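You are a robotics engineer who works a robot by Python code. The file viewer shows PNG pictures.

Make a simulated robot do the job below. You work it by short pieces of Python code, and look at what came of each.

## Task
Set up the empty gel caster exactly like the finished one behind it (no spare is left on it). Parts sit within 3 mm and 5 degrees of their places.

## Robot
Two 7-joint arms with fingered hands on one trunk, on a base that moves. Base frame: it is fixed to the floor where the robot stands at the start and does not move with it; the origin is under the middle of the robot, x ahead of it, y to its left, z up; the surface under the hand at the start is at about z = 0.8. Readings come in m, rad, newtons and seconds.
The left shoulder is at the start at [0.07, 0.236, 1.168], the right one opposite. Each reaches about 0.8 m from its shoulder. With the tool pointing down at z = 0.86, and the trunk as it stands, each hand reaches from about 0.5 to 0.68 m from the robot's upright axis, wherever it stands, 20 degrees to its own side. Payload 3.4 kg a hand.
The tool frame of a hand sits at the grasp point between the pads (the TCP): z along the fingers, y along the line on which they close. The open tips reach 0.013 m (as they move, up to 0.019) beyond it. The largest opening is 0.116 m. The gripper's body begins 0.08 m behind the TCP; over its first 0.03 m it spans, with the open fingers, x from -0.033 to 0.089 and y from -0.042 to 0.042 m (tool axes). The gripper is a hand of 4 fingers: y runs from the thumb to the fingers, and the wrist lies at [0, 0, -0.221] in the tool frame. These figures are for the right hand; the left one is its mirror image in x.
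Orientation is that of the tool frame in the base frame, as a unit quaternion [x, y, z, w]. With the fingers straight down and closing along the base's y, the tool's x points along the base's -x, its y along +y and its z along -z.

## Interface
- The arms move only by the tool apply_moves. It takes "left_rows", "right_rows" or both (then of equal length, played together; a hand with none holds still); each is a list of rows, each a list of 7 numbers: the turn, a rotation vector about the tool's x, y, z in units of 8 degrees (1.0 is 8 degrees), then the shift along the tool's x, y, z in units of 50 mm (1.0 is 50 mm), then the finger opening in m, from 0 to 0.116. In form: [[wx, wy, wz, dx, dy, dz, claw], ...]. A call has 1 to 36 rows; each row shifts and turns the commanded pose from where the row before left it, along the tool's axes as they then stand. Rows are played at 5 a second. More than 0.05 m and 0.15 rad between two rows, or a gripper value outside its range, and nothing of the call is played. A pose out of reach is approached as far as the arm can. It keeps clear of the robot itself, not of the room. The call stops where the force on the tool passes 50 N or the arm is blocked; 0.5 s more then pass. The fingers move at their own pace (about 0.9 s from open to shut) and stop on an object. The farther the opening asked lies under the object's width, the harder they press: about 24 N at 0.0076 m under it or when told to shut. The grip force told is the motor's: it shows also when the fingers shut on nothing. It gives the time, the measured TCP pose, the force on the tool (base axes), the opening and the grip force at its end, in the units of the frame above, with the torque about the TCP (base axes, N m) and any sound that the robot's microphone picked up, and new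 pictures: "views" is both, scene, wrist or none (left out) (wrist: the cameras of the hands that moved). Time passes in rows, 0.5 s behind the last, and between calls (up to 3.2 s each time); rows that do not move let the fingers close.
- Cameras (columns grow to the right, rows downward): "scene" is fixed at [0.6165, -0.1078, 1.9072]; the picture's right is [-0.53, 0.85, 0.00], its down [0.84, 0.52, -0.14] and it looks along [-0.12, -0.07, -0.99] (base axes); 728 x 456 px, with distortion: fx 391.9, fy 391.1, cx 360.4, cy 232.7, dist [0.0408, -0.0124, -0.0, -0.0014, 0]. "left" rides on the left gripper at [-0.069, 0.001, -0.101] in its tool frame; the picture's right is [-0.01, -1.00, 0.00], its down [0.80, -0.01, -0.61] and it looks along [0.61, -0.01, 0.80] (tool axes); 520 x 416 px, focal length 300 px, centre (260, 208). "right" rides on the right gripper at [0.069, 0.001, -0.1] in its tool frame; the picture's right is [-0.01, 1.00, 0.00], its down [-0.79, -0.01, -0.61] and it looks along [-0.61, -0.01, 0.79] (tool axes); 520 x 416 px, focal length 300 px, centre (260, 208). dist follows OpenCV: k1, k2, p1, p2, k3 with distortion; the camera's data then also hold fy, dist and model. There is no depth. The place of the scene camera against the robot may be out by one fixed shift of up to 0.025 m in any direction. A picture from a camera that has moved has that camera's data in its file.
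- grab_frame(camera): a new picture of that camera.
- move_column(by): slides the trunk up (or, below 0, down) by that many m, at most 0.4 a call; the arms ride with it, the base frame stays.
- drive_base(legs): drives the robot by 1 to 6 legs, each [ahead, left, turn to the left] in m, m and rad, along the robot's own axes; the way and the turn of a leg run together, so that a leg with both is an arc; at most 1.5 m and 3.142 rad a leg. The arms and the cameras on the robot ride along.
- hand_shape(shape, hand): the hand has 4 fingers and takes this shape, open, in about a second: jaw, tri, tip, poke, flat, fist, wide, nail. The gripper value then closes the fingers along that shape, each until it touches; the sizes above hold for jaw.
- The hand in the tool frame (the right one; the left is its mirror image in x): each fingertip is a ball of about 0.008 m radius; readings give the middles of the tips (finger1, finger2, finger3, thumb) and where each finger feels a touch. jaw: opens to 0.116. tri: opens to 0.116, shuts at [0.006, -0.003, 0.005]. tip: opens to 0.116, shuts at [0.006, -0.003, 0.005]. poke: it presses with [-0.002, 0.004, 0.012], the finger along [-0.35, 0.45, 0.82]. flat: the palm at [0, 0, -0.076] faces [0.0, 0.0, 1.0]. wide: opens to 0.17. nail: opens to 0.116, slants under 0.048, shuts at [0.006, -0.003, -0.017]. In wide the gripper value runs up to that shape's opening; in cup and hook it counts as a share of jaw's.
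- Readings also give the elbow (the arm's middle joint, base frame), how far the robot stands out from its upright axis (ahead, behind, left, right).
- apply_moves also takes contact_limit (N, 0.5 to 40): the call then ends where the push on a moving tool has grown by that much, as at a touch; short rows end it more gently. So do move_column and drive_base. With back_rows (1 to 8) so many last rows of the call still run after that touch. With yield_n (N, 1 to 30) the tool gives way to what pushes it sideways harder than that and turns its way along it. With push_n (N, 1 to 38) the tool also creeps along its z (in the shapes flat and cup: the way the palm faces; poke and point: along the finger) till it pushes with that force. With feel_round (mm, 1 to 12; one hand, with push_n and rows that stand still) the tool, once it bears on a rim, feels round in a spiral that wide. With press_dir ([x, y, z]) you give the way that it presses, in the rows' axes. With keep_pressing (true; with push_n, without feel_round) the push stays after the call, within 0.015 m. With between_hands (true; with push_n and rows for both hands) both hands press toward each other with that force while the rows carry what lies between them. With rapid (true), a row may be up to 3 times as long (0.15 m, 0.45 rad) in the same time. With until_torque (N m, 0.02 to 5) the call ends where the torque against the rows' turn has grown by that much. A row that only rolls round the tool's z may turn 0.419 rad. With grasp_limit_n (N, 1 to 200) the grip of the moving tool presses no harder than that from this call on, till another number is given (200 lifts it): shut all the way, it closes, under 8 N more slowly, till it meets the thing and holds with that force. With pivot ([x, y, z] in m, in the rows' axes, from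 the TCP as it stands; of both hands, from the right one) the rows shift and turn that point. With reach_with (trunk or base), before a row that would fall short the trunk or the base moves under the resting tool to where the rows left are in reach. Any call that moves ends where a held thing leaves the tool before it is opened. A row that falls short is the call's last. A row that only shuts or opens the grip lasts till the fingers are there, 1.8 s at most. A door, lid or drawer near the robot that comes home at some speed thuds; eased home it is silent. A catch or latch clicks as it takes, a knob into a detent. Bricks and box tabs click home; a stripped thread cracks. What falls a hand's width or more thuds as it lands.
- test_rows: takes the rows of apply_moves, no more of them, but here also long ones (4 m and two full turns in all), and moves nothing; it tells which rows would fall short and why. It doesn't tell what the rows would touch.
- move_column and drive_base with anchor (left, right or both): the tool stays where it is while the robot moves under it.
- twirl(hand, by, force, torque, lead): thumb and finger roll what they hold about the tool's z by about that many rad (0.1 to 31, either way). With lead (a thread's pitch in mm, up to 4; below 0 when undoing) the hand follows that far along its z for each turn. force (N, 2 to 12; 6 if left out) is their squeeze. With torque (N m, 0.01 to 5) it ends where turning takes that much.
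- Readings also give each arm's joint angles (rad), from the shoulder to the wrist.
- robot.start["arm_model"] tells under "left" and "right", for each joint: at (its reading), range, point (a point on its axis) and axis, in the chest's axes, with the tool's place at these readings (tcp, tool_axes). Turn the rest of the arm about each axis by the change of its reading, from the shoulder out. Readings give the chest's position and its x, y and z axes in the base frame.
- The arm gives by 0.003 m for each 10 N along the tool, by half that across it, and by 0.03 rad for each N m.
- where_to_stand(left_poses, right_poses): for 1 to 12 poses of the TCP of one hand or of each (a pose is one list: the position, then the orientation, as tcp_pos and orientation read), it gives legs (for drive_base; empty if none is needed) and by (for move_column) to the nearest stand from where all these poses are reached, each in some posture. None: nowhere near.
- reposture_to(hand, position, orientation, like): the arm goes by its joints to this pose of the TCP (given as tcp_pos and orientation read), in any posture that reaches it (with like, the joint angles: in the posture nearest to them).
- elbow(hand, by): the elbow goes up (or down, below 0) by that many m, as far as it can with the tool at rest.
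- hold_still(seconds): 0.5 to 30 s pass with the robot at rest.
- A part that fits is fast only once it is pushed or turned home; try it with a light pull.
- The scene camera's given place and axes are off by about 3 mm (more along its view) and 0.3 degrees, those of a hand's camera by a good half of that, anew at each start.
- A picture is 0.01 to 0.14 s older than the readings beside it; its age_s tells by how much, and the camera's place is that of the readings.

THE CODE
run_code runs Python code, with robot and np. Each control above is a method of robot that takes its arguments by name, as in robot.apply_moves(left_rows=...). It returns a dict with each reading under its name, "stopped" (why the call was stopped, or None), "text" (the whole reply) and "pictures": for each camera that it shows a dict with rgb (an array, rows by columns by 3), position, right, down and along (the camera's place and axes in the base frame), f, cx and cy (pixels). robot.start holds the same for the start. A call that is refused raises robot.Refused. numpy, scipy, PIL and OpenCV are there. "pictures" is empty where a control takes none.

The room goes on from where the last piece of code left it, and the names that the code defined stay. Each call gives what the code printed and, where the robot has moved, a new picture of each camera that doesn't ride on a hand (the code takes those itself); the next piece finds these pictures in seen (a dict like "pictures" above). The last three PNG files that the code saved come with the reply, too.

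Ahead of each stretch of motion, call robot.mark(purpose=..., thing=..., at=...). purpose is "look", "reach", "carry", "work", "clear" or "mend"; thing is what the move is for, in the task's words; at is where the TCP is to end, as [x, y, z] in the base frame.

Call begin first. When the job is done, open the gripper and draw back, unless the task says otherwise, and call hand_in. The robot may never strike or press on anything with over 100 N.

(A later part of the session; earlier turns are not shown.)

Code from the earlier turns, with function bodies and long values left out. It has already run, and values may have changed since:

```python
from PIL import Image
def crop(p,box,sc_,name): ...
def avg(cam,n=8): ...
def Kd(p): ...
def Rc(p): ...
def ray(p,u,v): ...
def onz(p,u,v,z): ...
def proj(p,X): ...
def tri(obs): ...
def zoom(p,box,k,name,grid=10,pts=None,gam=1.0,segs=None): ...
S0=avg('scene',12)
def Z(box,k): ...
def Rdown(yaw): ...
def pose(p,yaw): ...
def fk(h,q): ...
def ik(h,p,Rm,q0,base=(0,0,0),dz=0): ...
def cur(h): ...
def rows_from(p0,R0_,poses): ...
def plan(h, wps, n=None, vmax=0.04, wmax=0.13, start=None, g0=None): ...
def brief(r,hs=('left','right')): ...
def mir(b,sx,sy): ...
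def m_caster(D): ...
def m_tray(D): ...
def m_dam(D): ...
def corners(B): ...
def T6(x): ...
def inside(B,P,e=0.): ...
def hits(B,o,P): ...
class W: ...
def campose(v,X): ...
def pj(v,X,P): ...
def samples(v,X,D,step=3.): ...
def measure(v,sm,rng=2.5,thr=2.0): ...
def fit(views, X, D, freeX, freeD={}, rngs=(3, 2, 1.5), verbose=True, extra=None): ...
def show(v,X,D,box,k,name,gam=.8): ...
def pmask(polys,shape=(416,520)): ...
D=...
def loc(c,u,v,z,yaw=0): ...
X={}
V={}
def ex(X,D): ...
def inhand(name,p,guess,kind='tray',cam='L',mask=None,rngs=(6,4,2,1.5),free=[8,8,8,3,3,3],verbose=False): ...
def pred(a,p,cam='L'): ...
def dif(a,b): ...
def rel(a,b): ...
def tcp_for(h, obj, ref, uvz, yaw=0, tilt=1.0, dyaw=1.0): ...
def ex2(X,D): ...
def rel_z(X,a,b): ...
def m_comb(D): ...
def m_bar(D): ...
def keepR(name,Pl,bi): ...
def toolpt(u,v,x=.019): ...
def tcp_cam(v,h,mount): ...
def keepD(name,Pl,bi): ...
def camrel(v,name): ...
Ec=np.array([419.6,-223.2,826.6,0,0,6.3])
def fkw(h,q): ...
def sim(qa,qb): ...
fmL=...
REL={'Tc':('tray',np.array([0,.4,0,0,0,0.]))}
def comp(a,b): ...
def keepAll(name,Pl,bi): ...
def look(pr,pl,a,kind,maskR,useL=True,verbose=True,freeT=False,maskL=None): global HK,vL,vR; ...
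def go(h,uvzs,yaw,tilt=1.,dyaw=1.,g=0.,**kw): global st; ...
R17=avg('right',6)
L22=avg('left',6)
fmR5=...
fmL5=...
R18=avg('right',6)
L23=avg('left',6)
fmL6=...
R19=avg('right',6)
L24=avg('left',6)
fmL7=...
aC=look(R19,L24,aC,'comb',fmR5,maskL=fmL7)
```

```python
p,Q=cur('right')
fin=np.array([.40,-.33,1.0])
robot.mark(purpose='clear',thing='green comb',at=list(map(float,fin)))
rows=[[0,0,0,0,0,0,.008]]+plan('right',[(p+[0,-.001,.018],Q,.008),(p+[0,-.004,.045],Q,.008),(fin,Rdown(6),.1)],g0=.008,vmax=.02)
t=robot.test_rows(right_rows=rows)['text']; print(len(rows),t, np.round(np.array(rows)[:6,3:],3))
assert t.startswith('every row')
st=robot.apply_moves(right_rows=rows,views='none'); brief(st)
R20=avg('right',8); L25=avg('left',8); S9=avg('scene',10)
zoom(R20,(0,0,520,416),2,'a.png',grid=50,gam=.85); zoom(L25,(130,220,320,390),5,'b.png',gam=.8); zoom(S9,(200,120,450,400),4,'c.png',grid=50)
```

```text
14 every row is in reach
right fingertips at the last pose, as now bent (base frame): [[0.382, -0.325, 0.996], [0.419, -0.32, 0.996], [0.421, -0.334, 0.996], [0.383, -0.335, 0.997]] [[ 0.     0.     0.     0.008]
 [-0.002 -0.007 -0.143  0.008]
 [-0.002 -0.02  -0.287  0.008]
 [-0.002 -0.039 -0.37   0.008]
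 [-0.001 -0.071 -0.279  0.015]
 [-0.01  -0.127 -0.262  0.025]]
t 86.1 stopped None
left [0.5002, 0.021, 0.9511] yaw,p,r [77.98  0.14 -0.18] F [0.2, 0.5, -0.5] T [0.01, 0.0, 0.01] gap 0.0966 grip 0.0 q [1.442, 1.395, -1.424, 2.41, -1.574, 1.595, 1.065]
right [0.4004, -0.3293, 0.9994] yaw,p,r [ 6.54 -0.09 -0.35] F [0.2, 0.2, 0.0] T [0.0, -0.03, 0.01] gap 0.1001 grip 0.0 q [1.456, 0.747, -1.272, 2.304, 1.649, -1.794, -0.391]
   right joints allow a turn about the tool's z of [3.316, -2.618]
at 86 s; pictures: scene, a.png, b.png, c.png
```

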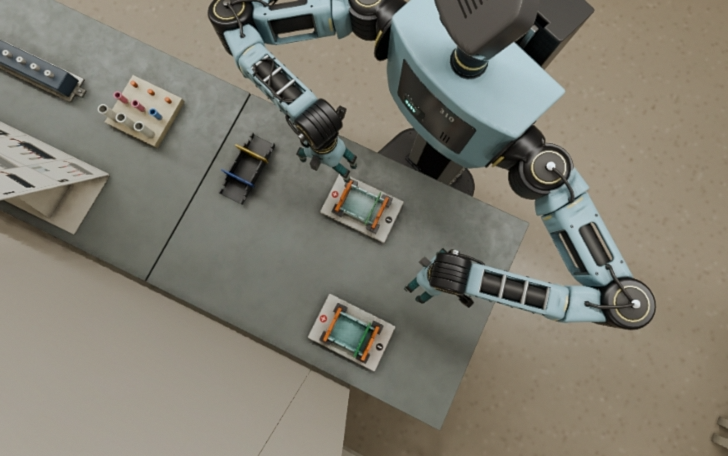

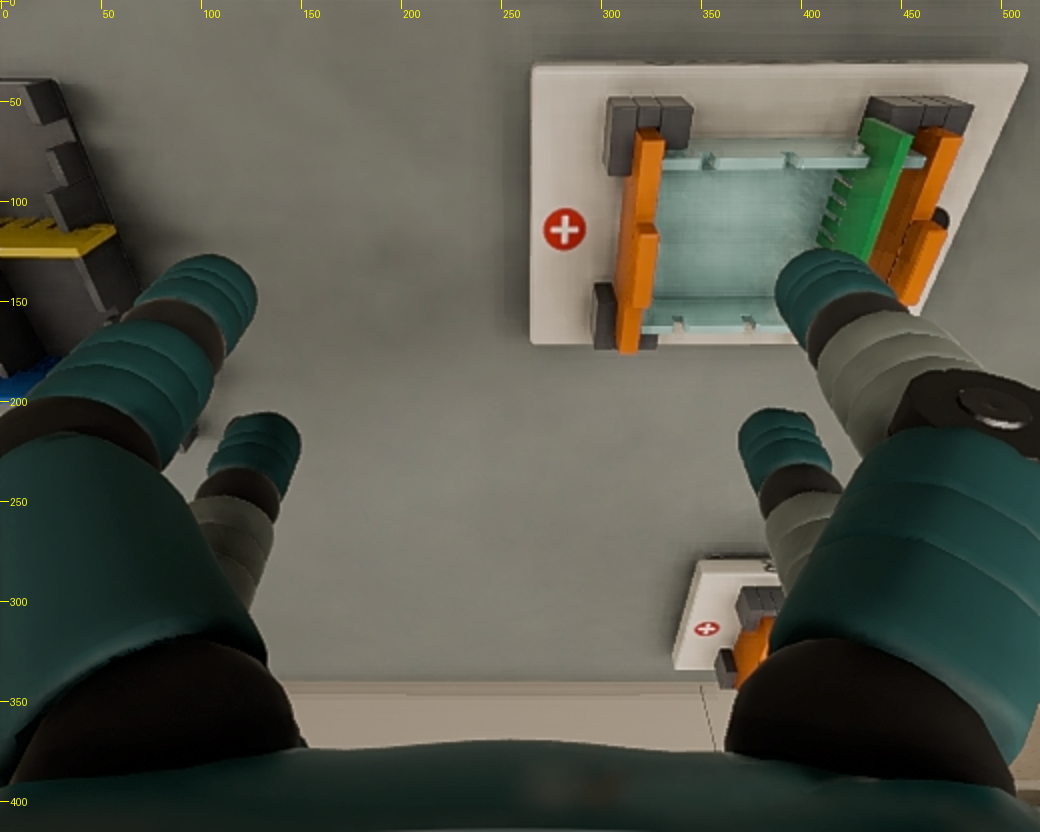

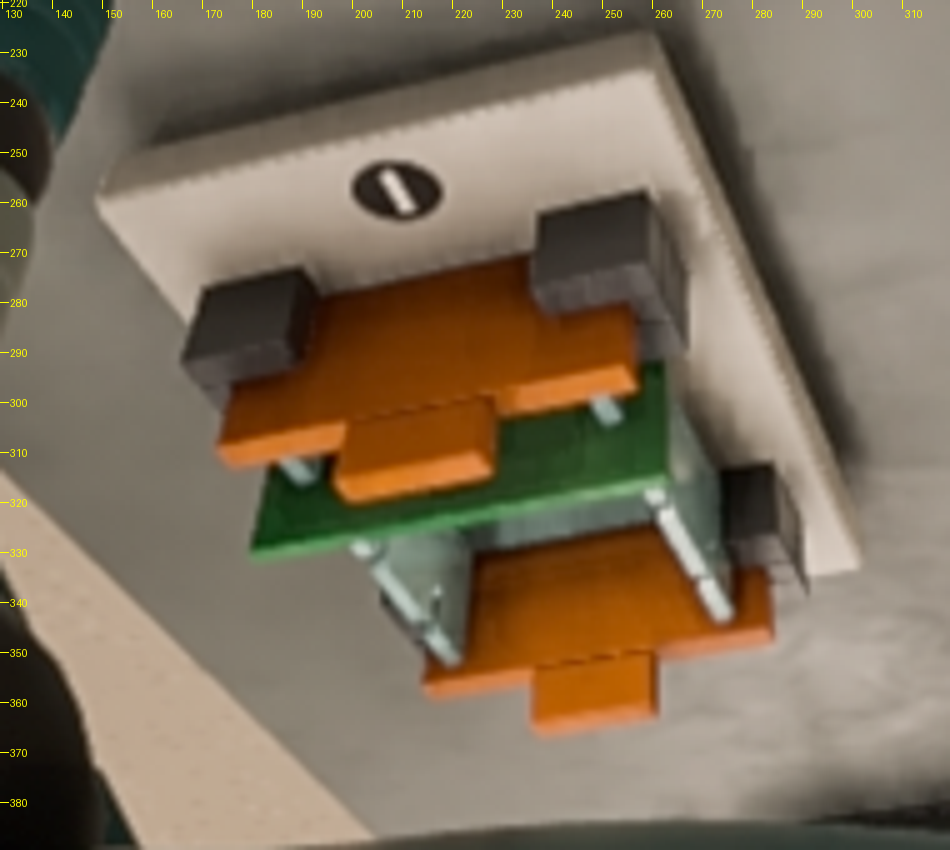

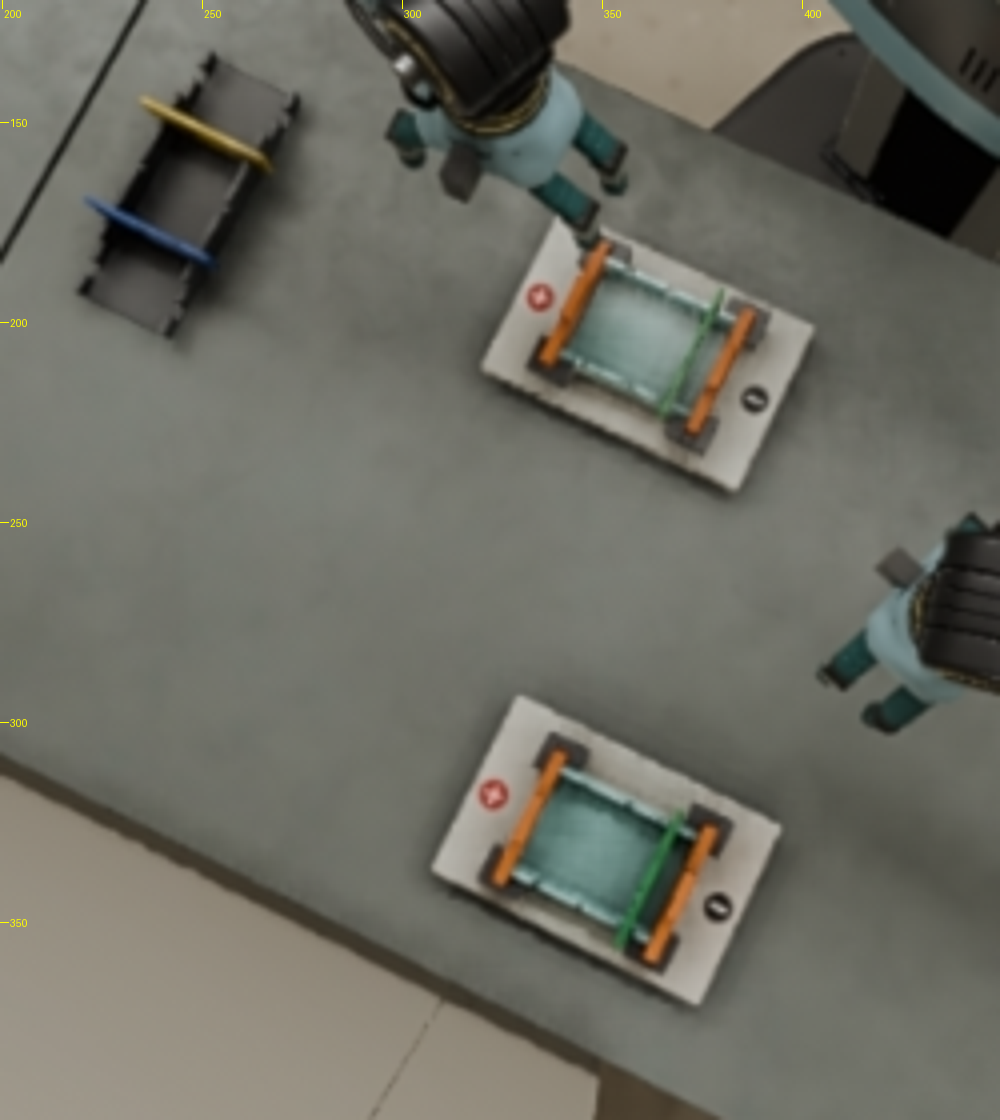

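```python
fmR6=pmask([[(0,205),(65,145),(85,125),(115,122),(133,145),(115,200),(155,215),(135,320),(160,372),(355,368),(380,300),(364,215),(400,198),(383,145),(395,122),(420,120),(452,145),(500,180),(520,185),(520,416),(0,416)]])
X['Ec']=Ec.copy()
for k,(kk,r) in REL.items(): X[k]=comp(X['Ec'],r)
X['Cc']=comp(Ec,np.array([0,32.4,24.4,0,0,0]))
objs=[('Ec','caster'),('Tc','tray'),('Dp','dam'),('Dm','dam'),('Cc','comb')]
vR=dict(name='finR',cam='R',p=R20,objs=objs,mask=fmR6); vL=dict(name='finL',cam='L',p=L25,objs=objs,mask=fmL)
vf={'v_finR':[3,3,3,.3,.3,.3],'v_finL':[3,3,3,.3,.3,.3]}
X['v_finR']=np.zeros(6);X['v_finL']=np.zeros(6)
fit([vR,vL],X,D,vf,rngs=(4,2.5),verbose=False)
fx=dict(vf); fx.update({'Tc':[2,2,2,1,1,1],'Dp':[2,2,2,4,2,2],'Dm':[2,2,2,4,2,2],'Cc':[2,2,2,8,2,2]})
fit([vR,vL],X,D,fx,rngs=(3,2,1.5))
for k in('Tc','Dp','Dm','Cc'): print(k,rel(k,'Ec'))
# the model's comb and dams, with lean set free
XF={k:X[k].copy() for k in('Fcomb','Fd-','Fd+')}
fit([V['L2'],V['L3']],X,D,{'Fcomb':[2,2,2,8,2,2],'Fd-':[2,2,2,4,2,2],'Fd+':[2,2,2,4,2,2]},rngs=(2,1.5),verbose=False)
for k in('Ftray','Fd+','Fd-','Fcomb'): print(k,rel(k,'F'))
show(vR,X,D,(390,40,500,160),9,'a.png');show(vL,X,D,(150,260,300,375),7,'b.png')
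```

```text
finR/Ec n=446 med=0.33; finR/Tc n=158 med=0.21; finR/Dp n=113 med=0.16; finR/Dm n=77 med=0.25; finR/Cc n=102 med=0.23; finL/Ec n=294 med=0.36; finL/Tc n=92 med=0.25; finL/Dp n=76 med=0.18; finL/Dm n=97 med=0.19; finL/Cc n=76 med=0.17
  v_finR [ 0.13  2.17 -1.56  0.15  0.07 -0.07] +- [0.64 0.64 0.36 0.13 0.12 0.07]
  v_finL [ 0.55  0.77 -0.57  0.11  0.06 -0.  ] +- [0.66 0.78 0.54 0.13 0.11 0.08]
  Tc [ 419.5  -223.    826.62   -0.22    0.04    6.53] +- [0.11 0.17 0.17 0.2  0.18 0.09]
  Dp [ 426.31 -277.49  826.99    0.27    0.16    6.52] +- [0.19 0.14 0.22 0.22 0.21 0.11]
  Dm [ 413.39 -169.69  827.27   -0.87    0.18    6.03] +- [0.16 0.26 0.13 0.33 0.2  0.18]
  Cc [ 414.99 -192.43  851.36   -2.78   -0.12    6.36] +- [0.1  0.17 0.14 0.33 0.2  0.2 ]
Tc (array([-0.08,  0.21,  0.02]), array([-0.22,  0.04,  0.23]))
Dp (array([  0.71, -54.7 ,   0.39]), array([0.27, 0.16, 0.22]))
Dm (array([-0.3 , 53.87,  0.67]), array([-0.87,  0.18, -0.27]))
Cc (array([-1.21, 31.09, 24.76]), array([-2.78, -0.12,  0.06]))
Ftray (array([ 0.05,  0.28, -0.07]), array([ 0.  ,  0.  , -0.07]))
Fd+ (array([  0.07, -54.64,   0.12]), array([0.56, 0.07, 0.  ]))
Fd- (array([ 0.01, 53.89,  0.44]), array([-0.65,  0.03,  0.05]))
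Fcomb (array([ 0.12, 31.63, 24.3 ]), array([-0.14, -0.27,  0.19]))
at 86 s; pictures: a.png, b.png
```

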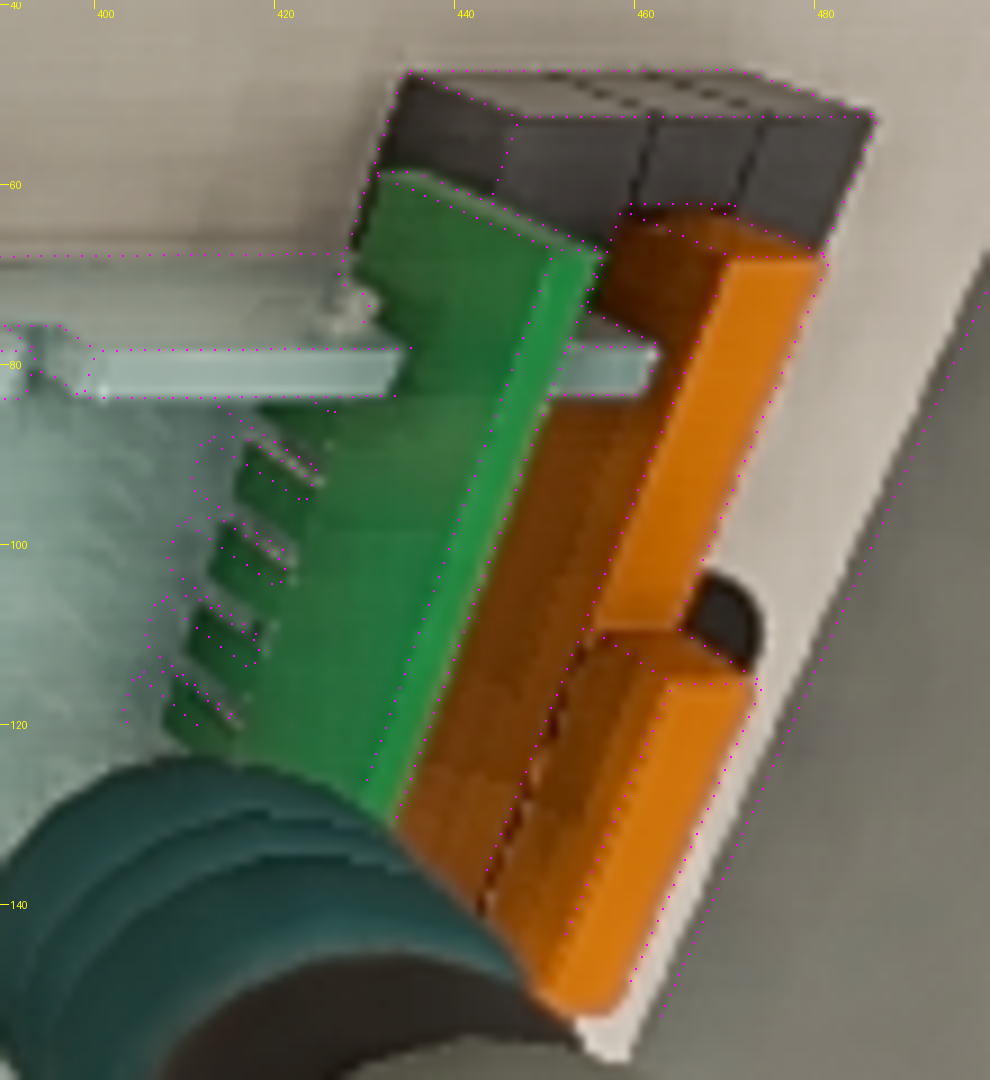

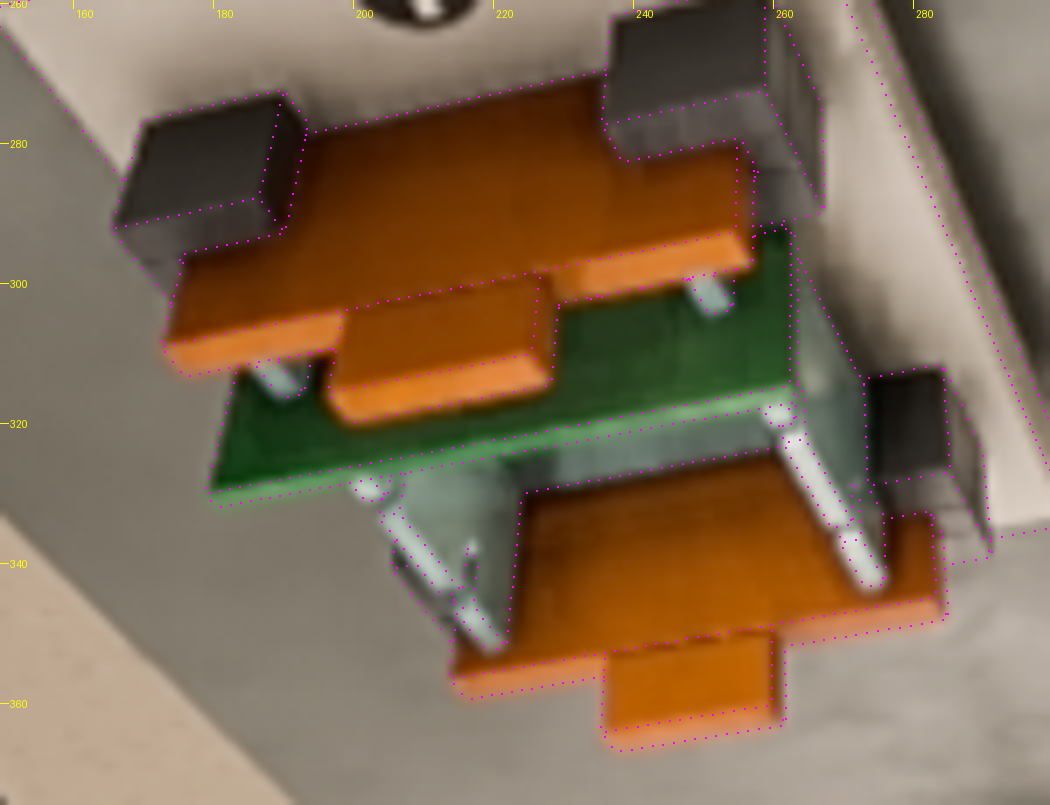

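```python
D['cl']=17.
vk=[dict(V['R2'],objs=[('cg_2','comb'),('cy_2','bar'),('d1_2','dam')],keep=lambda n,P,b:(n=='cg_2')&((P[:,2]>8)|((abs(P[:,0])<20)&(P[:,2]<0))|(abs(P[:,0])>44)&(P[:,0]>0))),
    dict(V['R8'],objs=[('cg_8','comb'),('cb_8','bar'),('d2_8','dam')],keep=lambda n,P,b:(n=='cg_8')&((P[:,2]>8)|((abs(P[:,0])<20)&(P[:,2]<0))|(abs(P[:,0])>44)&(P[:,0]>0)))]
fit(vk,X,D,{'cg_2':[2,2,2,0,0,1],'cg_8':[2,2,2,0,0,1]},{'cl':4.,'cp':.3,'cq':.3},rngs=(4,3,2,1.5))
X['Cc']=comp(Ec,np.array([-.8,32.3,24.5,0,0,0]))
fit([vR,vL],X,D,fx,rngs=(2.5,2,1.5),verbose=False)
for k in('Tc','Dp','Dm','Cc'): print(k,rel(k,'Ec'))
show(vR,X,D,(390,40,500,160),9,'a.png');show(vk[1],X,D,(30,25,150,180),6,'b.png')
d=np.abs(S9['rgb'].astype(int)-S0['rgb'].astype(int)).max(2)
Image.fromarray(np.clip(d*3,0,255).astype(np.uint8)).resize((1092,684)).save('c.png')
```

```text
R2/cg_2 n=160 med=0.19; R8/cg_8 n=175 med=0.17
  cg_2 [ 500.12 -563.25  824.83    0.      0.     95.82] +- [0.18 0.07 0.33 0.11]
  cg_8 [ 495.35 -564.22  823.19    0.      0.     95.64] +- [0.11 0.08 0.22 0.1 ]
  {'cl': 17.19, 'cp': 7.83, 'cq': 2.98}
Tc (array([-0.07,  0.2 ,  0.08]), array([-0.21, -0.01,  0.24]))
Dp (array([  0.65, -54.71,   0.4 ]), array([0.31, 0.2 , 0.23]))
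Dm (array([-0.32, 53.89,  0.67]), array([-0.94,  0.2 , -0.22]))
Cc (array([-1.2 , 32.52, 24.74]), array([ 0.55, -0.08,  0.37]))
at 86 s; pictures: a.png, b.png, c.png
```

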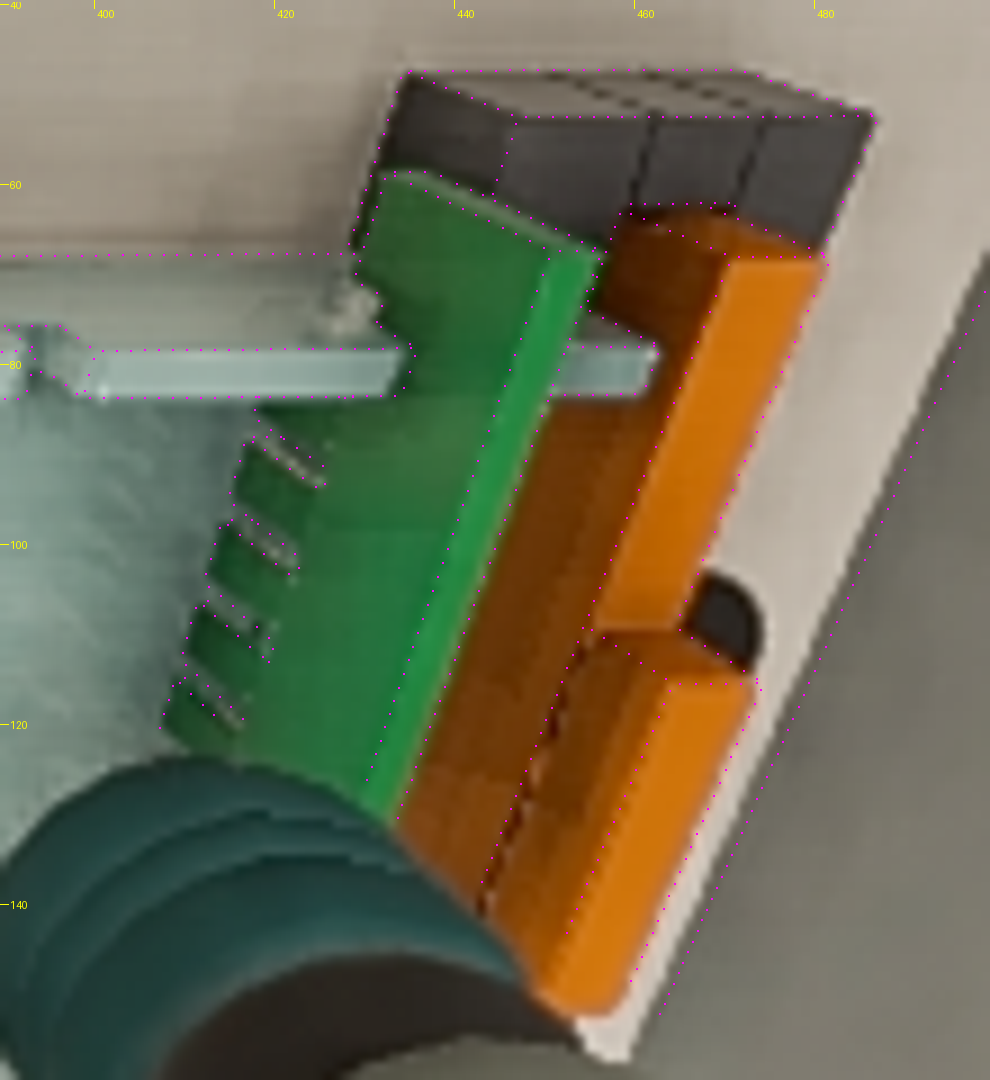

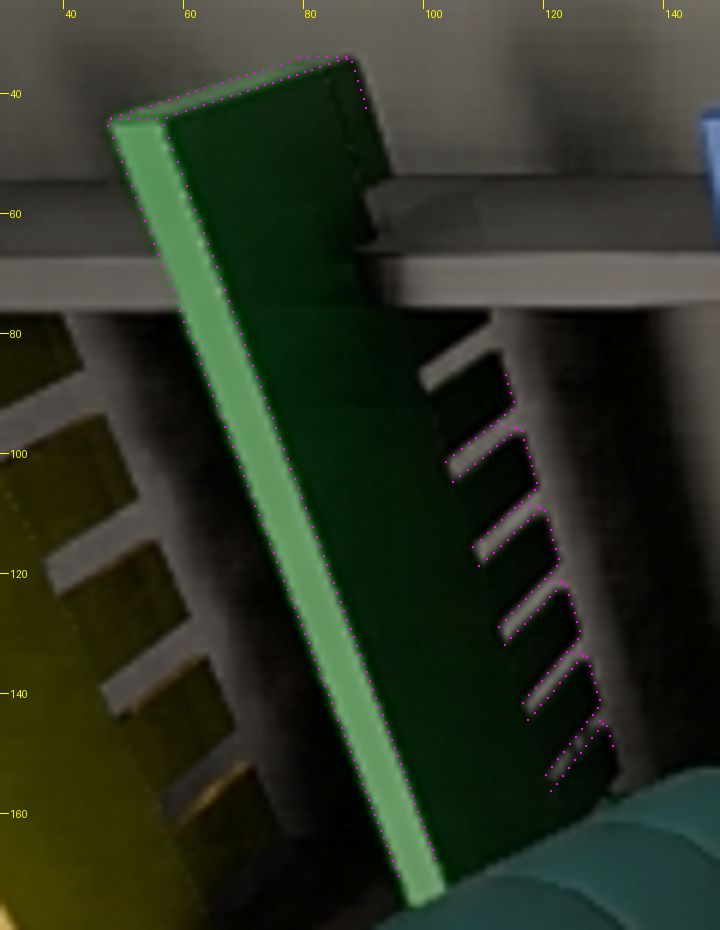

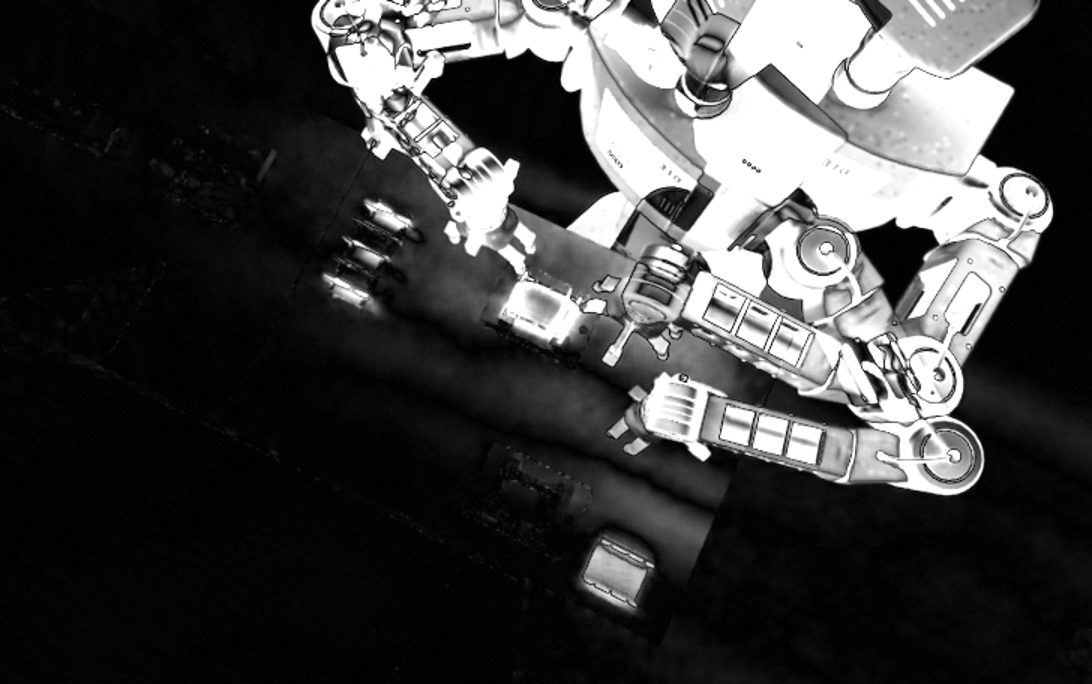

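Request:
hand_in()

```text
Handed in.
```

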